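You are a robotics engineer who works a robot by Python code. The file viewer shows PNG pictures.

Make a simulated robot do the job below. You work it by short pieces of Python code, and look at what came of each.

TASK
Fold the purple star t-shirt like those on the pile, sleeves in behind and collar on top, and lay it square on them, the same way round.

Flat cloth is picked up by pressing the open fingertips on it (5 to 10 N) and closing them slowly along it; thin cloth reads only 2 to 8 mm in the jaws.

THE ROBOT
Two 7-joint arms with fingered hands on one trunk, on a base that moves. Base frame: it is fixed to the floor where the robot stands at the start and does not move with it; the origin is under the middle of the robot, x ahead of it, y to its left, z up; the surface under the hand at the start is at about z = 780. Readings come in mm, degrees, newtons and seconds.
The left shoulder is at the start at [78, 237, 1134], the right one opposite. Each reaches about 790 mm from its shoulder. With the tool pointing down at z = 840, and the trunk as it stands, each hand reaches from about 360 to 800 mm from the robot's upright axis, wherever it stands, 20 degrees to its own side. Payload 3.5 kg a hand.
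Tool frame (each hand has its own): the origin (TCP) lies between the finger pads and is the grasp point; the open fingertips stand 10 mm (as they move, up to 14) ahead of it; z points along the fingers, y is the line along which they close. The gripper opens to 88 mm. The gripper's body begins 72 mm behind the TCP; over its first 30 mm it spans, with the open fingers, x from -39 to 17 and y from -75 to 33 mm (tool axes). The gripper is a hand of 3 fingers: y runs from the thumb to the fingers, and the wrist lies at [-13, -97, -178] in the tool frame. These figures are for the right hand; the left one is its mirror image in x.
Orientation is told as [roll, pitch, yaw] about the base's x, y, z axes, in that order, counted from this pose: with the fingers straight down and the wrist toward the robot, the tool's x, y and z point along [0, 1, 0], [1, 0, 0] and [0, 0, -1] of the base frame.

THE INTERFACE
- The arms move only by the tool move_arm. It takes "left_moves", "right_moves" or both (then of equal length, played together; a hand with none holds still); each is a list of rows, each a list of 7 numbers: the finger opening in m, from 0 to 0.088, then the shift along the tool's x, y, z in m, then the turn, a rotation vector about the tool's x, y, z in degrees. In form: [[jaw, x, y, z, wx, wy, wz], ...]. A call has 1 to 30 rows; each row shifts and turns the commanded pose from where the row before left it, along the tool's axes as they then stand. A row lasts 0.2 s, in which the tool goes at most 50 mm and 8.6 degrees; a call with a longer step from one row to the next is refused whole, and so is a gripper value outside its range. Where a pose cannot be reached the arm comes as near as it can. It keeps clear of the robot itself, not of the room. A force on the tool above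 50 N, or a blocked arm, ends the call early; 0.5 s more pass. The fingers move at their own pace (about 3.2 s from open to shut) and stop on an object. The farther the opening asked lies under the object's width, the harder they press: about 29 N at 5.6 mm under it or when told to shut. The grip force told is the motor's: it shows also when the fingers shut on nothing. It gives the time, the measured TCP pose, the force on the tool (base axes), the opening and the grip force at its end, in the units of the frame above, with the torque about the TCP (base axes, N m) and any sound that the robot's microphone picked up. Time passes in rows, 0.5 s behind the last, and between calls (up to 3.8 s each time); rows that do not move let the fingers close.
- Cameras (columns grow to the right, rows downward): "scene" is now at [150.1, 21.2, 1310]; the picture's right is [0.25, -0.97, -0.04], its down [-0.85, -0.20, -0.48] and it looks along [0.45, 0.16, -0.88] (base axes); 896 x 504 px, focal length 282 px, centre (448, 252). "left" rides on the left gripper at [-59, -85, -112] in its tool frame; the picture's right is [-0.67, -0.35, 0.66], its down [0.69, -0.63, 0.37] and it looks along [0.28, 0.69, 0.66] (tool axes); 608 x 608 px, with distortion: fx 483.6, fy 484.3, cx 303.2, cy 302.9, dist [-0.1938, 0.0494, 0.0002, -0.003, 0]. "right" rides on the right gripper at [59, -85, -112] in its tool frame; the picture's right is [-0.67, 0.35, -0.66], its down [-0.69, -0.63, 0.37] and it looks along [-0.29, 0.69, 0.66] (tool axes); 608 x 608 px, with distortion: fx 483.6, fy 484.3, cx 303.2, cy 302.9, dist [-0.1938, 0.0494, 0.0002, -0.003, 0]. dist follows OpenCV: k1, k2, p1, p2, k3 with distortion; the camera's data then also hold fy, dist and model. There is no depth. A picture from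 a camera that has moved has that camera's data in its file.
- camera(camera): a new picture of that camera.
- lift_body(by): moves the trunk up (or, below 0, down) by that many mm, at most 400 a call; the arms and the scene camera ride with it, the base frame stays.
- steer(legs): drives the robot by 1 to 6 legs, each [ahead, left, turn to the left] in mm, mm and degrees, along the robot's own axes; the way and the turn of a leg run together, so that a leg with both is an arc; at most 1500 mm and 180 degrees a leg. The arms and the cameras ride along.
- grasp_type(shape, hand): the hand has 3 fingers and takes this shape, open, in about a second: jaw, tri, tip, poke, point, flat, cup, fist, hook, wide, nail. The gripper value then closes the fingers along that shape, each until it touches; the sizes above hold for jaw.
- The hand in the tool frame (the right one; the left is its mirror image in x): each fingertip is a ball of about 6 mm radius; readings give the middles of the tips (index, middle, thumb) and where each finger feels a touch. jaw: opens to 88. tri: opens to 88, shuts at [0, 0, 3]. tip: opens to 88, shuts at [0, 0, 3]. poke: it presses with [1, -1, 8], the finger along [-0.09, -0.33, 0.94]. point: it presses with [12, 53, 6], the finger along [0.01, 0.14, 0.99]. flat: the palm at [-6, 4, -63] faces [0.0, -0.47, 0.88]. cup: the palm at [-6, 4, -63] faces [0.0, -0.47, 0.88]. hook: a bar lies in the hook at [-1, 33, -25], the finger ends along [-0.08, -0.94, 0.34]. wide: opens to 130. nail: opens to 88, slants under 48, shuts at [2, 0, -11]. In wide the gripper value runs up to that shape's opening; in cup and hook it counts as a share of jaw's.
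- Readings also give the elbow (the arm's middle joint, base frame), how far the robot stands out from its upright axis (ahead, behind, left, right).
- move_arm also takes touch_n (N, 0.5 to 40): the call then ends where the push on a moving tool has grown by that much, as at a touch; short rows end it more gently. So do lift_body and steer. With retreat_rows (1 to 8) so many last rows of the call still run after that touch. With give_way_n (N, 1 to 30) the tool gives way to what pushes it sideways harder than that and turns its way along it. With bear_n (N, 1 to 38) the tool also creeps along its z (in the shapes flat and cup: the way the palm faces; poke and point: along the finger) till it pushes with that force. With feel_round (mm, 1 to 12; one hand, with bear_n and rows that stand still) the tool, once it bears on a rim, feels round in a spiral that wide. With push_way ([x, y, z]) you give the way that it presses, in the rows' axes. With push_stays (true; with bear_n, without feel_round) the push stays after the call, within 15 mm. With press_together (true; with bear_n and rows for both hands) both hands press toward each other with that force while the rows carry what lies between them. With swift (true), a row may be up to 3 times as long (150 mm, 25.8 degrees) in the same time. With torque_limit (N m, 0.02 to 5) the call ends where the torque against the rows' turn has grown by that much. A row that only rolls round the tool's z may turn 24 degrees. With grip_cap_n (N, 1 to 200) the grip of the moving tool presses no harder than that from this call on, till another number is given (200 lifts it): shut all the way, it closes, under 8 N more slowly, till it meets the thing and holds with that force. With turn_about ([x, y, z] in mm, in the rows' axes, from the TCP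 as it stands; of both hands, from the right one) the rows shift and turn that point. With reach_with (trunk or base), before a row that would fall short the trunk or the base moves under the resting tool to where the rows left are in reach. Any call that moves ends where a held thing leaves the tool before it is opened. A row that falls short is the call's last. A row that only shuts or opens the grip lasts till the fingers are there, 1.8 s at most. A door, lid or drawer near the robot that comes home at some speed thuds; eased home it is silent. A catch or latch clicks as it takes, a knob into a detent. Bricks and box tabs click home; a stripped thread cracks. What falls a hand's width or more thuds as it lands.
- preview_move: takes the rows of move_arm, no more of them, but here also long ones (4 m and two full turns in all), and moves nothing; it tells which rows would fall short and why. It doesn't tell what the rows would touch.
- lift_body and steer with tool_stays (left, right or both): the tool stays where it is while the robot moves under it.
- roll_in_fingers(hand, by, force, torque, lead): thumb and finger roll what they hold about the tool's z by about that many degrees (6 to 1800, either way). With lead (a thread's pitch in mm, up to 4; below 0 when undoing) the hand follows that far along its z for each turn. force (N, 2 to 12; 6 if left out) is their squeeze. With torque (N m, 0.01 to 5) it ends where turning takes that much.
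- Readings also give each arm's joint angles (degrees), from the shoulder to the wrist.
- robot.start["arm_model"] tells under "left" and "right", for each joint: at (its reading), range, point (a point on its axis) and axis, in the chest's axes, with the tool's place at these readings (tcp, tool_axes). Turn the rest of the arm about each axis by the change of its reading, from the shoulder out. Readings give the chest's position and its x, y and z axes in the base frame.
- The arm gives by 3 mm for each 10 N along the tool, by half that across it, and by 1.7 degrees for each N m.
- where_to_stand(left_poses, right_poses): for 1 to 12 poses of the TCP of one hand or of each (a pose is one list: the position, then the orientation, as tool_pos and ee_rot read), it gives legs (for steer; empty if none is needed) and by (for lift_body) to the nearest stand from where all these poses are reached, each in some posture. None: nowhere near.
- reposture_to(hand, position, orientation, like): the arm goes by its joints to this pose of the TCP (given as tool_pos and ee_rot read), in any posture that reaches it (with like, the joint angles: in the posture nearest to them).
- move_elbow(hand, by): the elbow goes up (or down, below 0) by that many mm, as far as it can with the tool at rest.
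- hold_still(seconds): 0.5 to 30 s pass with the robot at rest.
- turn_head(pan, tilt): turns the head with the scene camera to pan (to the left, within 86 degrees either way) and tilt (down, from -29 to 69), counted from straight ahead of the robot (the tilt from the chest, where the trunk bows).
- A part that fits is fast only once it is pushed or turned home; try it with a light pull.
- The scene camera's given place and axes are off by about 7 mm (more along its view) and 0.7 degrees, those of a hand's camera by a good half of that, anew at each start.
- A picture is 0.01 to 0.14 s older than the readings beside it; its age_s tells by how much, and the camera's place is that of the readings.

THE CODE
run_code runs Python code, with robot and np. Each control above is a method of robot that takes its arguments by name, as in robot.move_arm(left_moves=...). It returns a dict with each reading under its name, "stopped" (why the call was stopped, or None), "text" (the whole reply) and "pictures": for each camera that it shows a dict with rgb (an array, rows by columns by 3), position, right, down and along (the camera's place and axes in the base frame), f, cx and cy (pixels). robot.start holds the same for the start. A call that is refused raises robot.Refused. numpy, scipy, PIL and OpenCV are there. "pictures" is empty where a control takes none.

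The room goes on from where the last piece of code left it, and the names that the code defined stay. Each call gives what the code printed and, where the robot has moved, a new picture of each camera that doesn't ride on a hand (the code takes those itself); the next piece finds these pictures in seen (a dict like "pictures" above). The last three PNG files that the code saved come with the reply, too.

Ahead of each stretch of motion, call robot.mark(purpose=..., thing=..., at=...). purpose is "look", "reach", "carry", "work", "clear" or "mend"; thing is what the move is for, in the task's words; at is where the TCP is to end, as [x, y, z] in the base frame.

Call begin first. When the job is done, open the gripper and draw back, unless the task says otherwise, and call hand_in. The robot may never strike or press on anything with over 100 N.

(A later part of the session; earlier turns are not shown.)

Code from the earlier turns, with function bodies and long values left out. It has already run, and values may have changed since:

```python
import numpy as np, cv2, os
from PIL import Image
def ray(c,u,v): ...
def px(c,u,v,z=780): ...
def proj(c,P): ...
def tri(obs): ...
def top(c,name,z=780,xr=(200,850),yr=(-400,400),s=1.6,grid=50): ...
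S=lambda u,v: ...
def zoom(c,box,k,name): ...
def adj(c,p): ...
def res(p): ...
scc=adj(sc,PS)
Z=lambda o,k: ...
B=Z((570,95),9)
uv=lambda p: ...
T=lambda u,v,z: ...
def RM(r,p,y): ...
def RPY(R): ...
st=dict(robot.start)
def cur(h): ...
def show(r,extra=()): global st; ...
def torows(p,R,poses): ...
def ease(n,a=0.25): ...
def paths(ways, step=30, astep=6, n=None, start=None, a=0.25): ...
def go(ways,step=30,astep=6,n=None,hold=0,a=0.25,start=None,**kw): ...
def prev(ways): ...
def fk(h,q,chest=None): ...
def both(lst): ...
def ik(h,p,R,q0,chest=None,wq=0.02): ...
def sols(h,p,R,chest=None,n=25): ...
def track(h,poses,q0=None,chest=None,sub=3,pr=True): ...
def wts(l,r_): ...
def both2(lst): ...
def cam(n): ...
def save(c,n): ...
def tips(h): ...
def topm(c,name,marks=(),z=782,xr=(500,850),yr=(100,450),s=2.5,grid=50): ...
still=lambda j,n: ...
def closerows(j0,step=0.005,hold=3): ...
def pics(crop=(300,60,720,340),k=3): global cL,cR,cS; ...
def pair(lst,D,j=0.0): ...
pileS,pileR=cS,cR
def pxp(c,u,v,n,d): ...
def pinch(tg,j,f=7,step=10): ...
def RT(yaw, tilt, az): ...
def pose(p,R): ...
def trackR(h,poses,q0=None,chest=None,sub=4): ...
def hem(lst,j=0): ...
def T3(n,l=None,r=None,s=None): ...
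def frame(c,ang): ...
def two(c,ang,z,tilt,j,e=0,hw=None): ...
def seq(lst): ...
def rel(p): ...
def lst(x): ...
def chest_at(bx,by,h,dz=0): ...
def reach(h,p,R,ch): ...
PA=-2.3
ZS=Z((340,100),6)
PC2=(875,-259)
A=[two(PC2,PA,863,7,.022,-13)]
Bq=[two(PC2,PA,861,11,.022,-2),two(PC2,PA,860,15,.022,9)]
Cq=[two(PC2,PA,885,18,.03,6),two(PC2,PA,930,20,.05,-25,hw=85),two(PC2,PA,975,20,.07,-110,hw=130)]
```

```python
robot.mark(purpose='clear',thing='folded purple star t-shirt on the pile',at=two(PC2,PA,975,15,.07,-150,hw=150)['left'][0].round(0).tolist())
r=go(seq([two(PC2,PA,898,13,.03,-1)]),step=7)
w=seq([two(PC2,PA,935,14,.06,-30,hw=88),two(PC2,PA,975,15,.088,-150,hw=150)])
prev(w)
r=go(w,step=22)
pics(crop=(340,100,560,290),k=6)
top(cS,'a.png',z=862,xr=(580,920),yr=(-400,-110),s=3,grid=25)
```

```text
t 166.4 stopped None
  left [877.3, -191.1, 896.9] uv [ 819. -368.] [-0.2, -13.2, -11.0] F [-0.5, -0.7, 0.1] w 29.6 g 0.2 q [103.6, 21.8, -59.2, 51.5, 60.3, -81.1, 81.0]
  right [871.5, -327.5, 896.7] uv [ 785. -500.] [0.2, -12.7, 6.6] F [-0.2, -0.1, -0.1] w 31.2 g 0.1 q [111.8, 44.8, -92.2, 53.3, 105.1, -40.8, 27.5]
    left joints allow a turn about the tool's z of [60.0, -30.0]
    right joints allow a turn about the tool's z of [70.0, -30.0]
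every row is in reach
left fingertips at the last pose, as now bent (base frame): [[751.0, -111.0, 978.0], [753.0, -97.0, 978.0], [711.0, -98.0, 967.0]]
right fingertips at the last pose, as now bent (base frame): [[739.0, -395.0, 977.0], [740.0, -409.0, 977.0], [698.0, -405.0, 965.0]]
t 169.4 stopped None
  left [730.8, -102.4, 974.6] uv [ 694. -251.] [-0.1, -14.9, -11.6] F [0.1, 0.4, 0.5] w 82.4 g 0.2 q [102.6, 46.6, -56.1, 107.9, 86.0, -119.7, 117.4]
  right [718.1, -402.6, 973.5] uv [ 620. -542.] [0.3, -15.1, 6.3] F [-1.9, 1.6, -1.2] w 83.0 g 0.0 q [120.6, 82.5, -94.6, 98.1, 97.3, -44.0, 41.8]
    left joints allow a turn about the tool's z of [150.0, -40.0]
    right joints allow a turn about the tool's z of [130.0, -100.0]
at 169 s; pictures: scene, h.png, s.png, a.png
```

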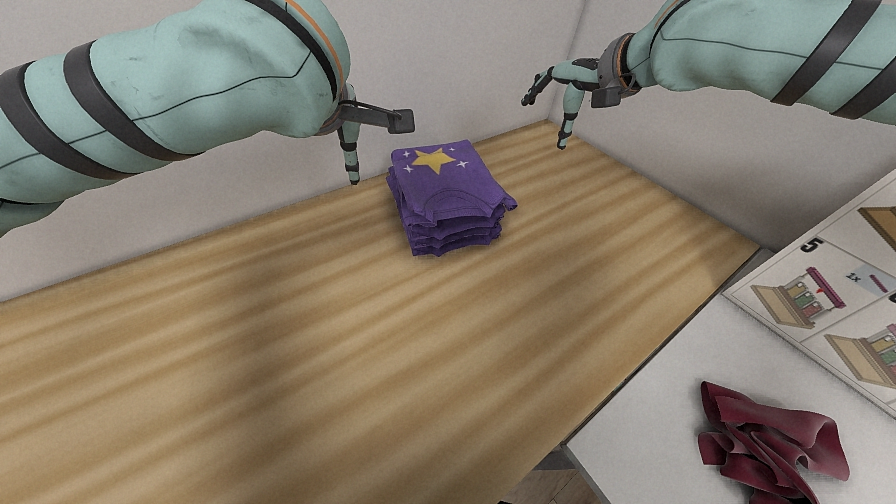

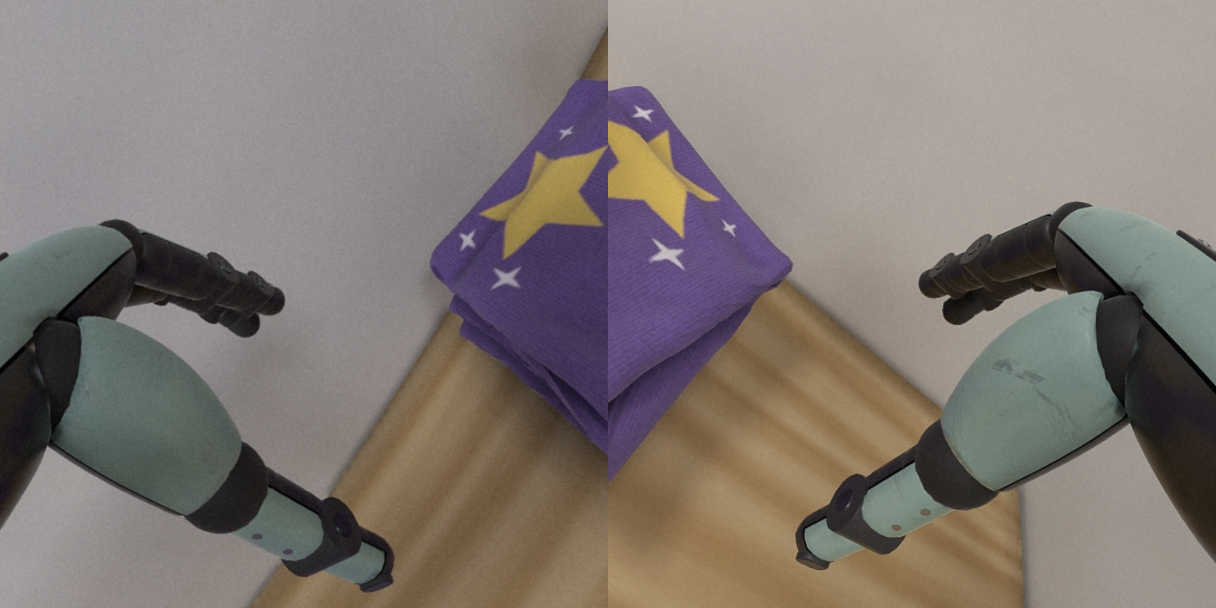

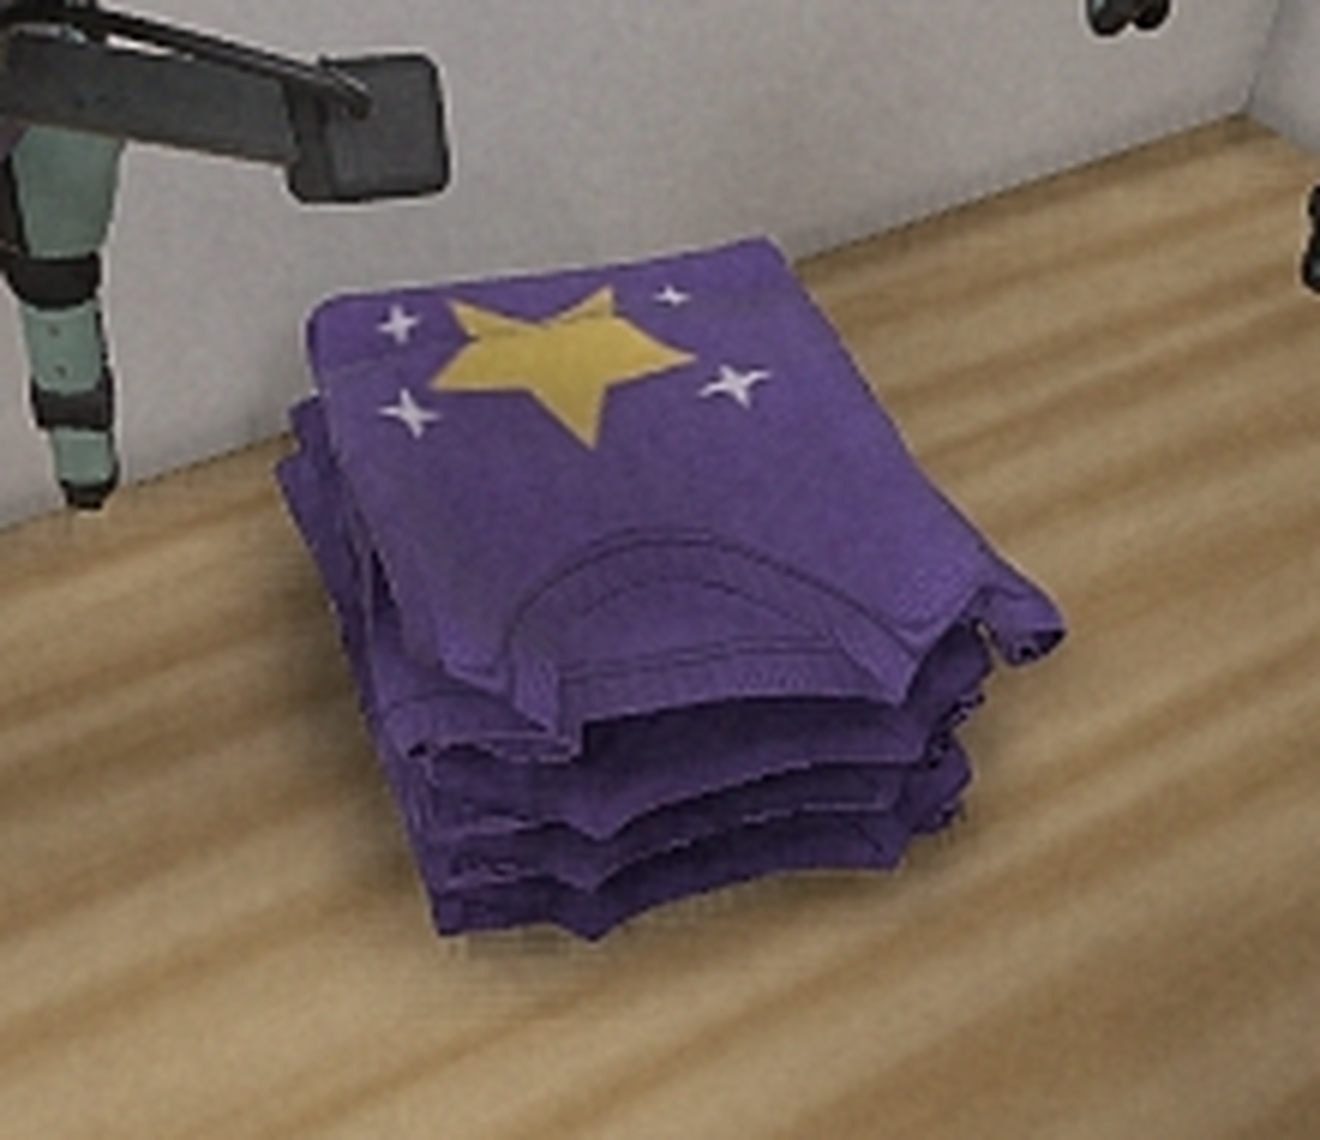

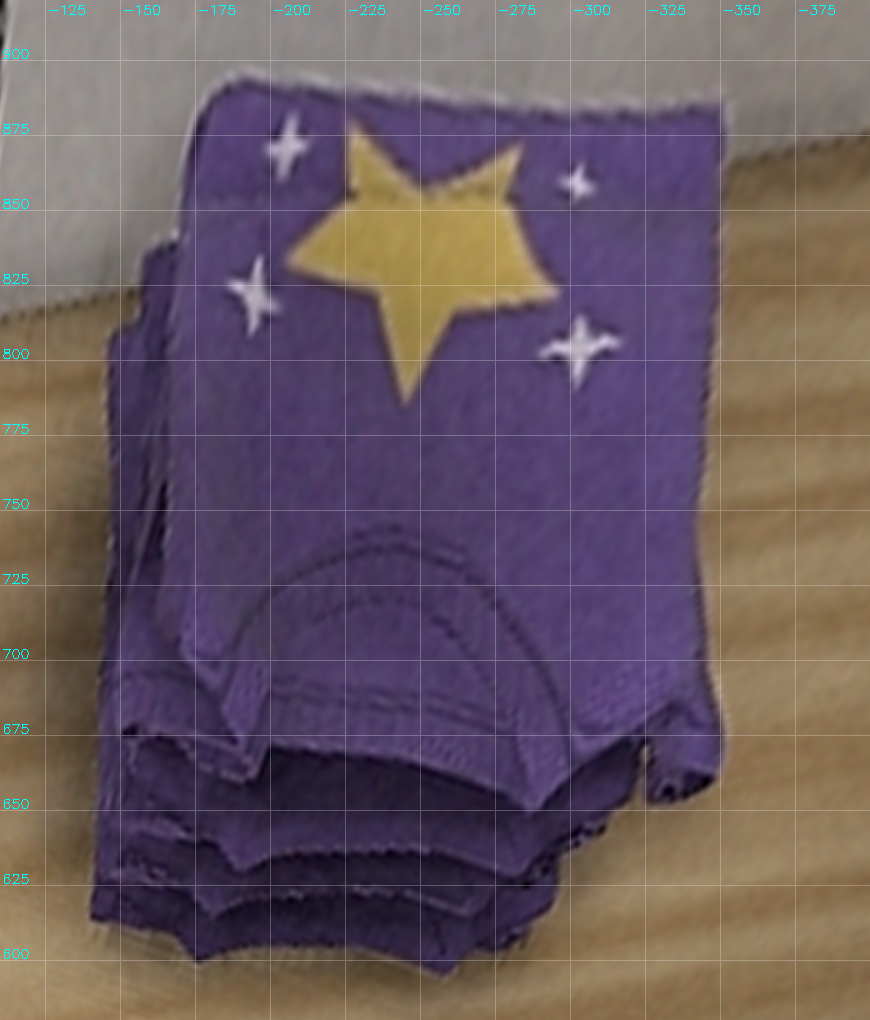

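```python
ZS=Z((340,100),6)
for n,ob in dict(starL=[(cS,*ZS(430,388)),(cL,504,260)],sparkL=[(cS,*ZS(411,413)),(cL,506,279)],starR=[(cS,*ZS(696,358)),(cR,75,238)],sparkR=[(cS,*ZS(735,384)),(cR,59,254)],
   BL=[(cS,*ZS(452,299)),(cL,478,214),(cR,61,128)],BR=[(cS,*ZS(612,286)),(cL,538,151),(cR,112,201)],sSL=[(cS,*ZS(399,324)),(cL,467,240),(cR,35,113)],sSR=[(cS,*ZS(672,296)),(cL,566,132),(cR,121,228)],
   farL=[(cS,*ZS(315,305)),(cL,431,262),(cR,36,87)],farR=[(cS,*ZS(768,238)),(cL,578,81),(cR,184,264)],pileFarL=[(cS,*ZS(290,408)),(cL,451,308)],pile2FarL=[(cS,*ZS(276,465)),(cL,461,334)]).items():
    p,e=tri(ob); print(n,p.round(0),np.round(e,1))
for z in (848,856,864): print(z,[px(cS,*ZS(*p),z).round(0)[:2].tolist() for p in [(555,730),(905,705),(412,757),(1066,635),(430,650),(980,590)]])
print('pile now',[px(cS,*ZS(*p),831).round(0)[:2].tolist() for p in [(607,840),(918,763)]])
zoom(cL,(400,60,608,480),3,'l.png'); zoom(cR,(0,60,220,500),3,'r.png')
ims=[np.array(Image.open(n)) for n in('l.png','r.png')]; H=min(i.shape[0] for i in ims); Image.fromarray(np.hstack([i[:H] for i in ims])).save('h.png'); os.remove('l.png'); os.remove('r.png')
```

```text
starL [ 805. -196.  882.] [1.3 1.3]
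sparkL [ 795. -187.  882.] [1.1 1.1]
starR [ 816. -294.  865.] [1.1 1.1]
sparkR [ 794. -299.  868.] [0.9 0.9]
BL [ 870. -223.  868.] [1.8 2.4 1. ]
BR [ 867. -283.  863.] [1.7 1.8 0.1]
sSL [ 866. -204.  864.] [1.4 1.4 0.1]
sSR [ 856. -301.  862.] [1.6 1.5 0.2]
farL [ 888. -180.  862.] [1.9 3.1 1.3]
farR [ 874. -346.  866.] [1.7 2.1 0.5]
pileFarL [ 843. -160.  857.] [0.4 0.4]
pile2FarL [ 842. -152.  836.] [0.1 0.1]
848 [[684.0, -196.0], [660.0, -297.0], [687.0, -154.0], [671.0, -359.0], [727.0, -172.0], [698.0, -343.0]]
856 [[677.0, -193.0], [653.0, -292.0], [680.0, -152.0], [664.0, -353.0], [719.0, -170.0], [690.0, -337.0]]
864 [[669.0, -191.0], [647.0, -287.0], [673.0, -151.0], [657.0, -346.0], [711.0, -168.0], [683.0, -331.0]]
pile now [[654.0, -201.0], [651.0, -300.0]]
at 169 s; pictures: h.png
```

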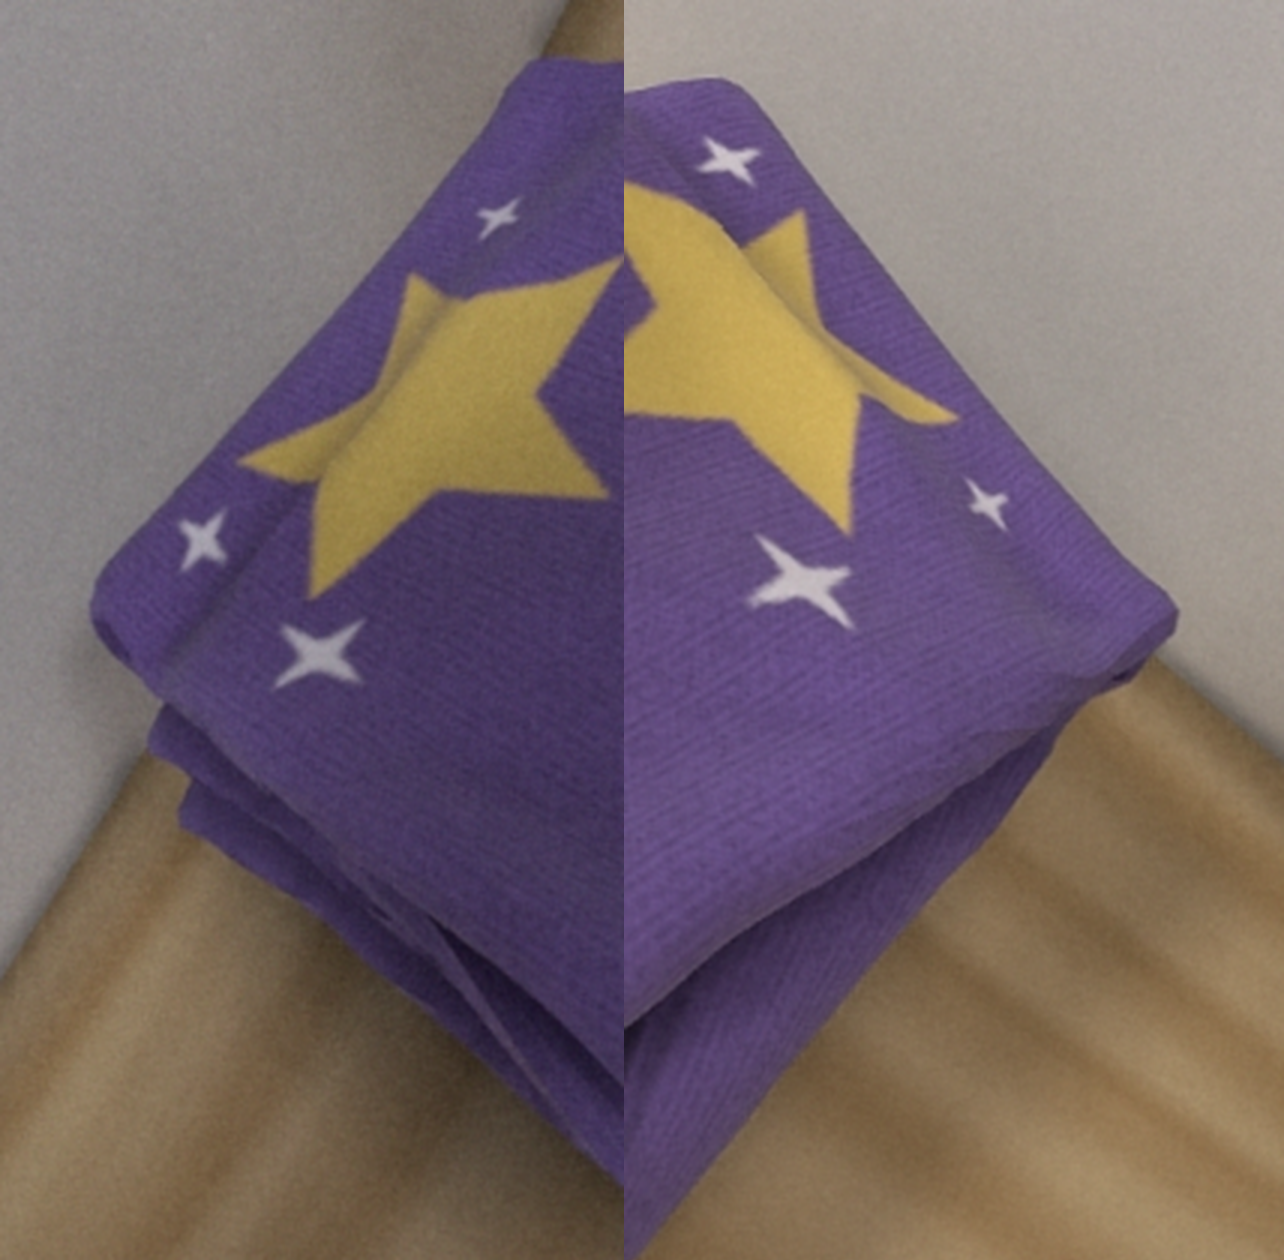

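```python
ZL=Z((400,60),3); ZR=Z((0,60),3)
for n,l,r_ in [('innerL',(438,491),(33,303)),('innerR',(538,394),(109,420)),('tipR',(622,257),(226,537))]:
    p,e=tri([(cL,*ZL(*l)),(cR,*ZR(*r_))]); print(n,p.round(0),np.round(e,1))
im=top(cS,None,z=858,xr=(600,920),yr=(-400,-110),s=3,grid=0)
pp=np.array([(880,-170),(871,-344),(681,-347),(649,-302),(659,-251),(651,-199),(686,-162)])
cv2.polylines(im,[np.array([((-110-y)*3,(920-x)*3) for x,y in pp],np.int32)],True,(0,255,0),1)
Image.fromarray(im).save('a.png')
a=top(scc,None,z=776,xr=(100,400),yr=(-650,-220),s=1.5); b=top(cS,None,z=776,xr=(100,400),yr=(-650,-220),s=1.5)
Image.fromarray(np.hstack([a,b])).save('b.png')
print(st['left_gripper_width'],st['right_gripper_width'],st['left_ft_force'],st['right_ft_force'])
```

```text
innerL [ 820. -233.  861.] [0.7 0.7]
innerR [ 816. -261.  859.] [0.9 0.9]
tipR [ 816. -294.  862.] [0.5 0.5]
82.4 83.0 [0.1, 0.4, 0.5] [-1.9, 1.6, -1.2]
at 169 s; pictures: a.png, b.png
```

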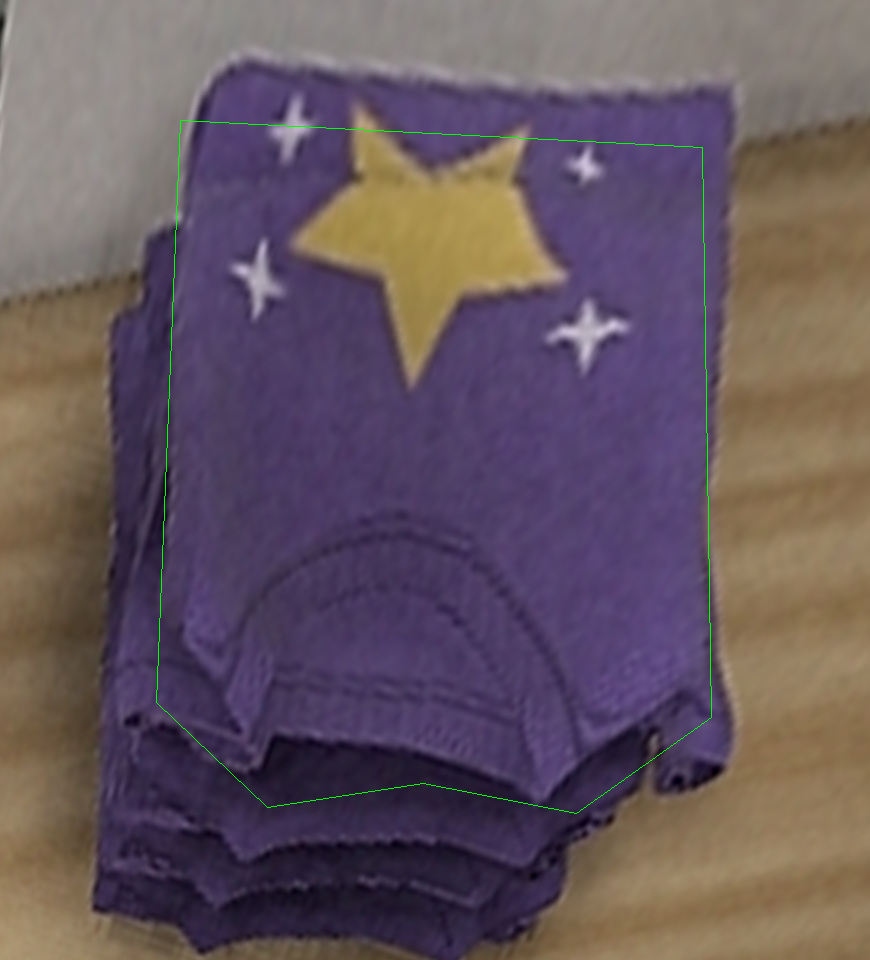

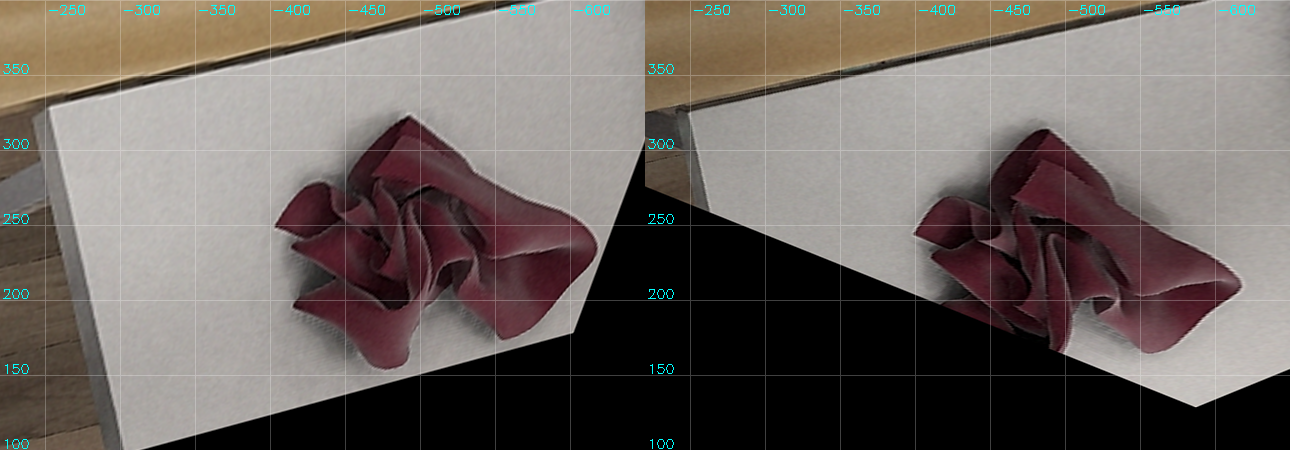

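Request:
hand_in()

```text
Handed in.
```

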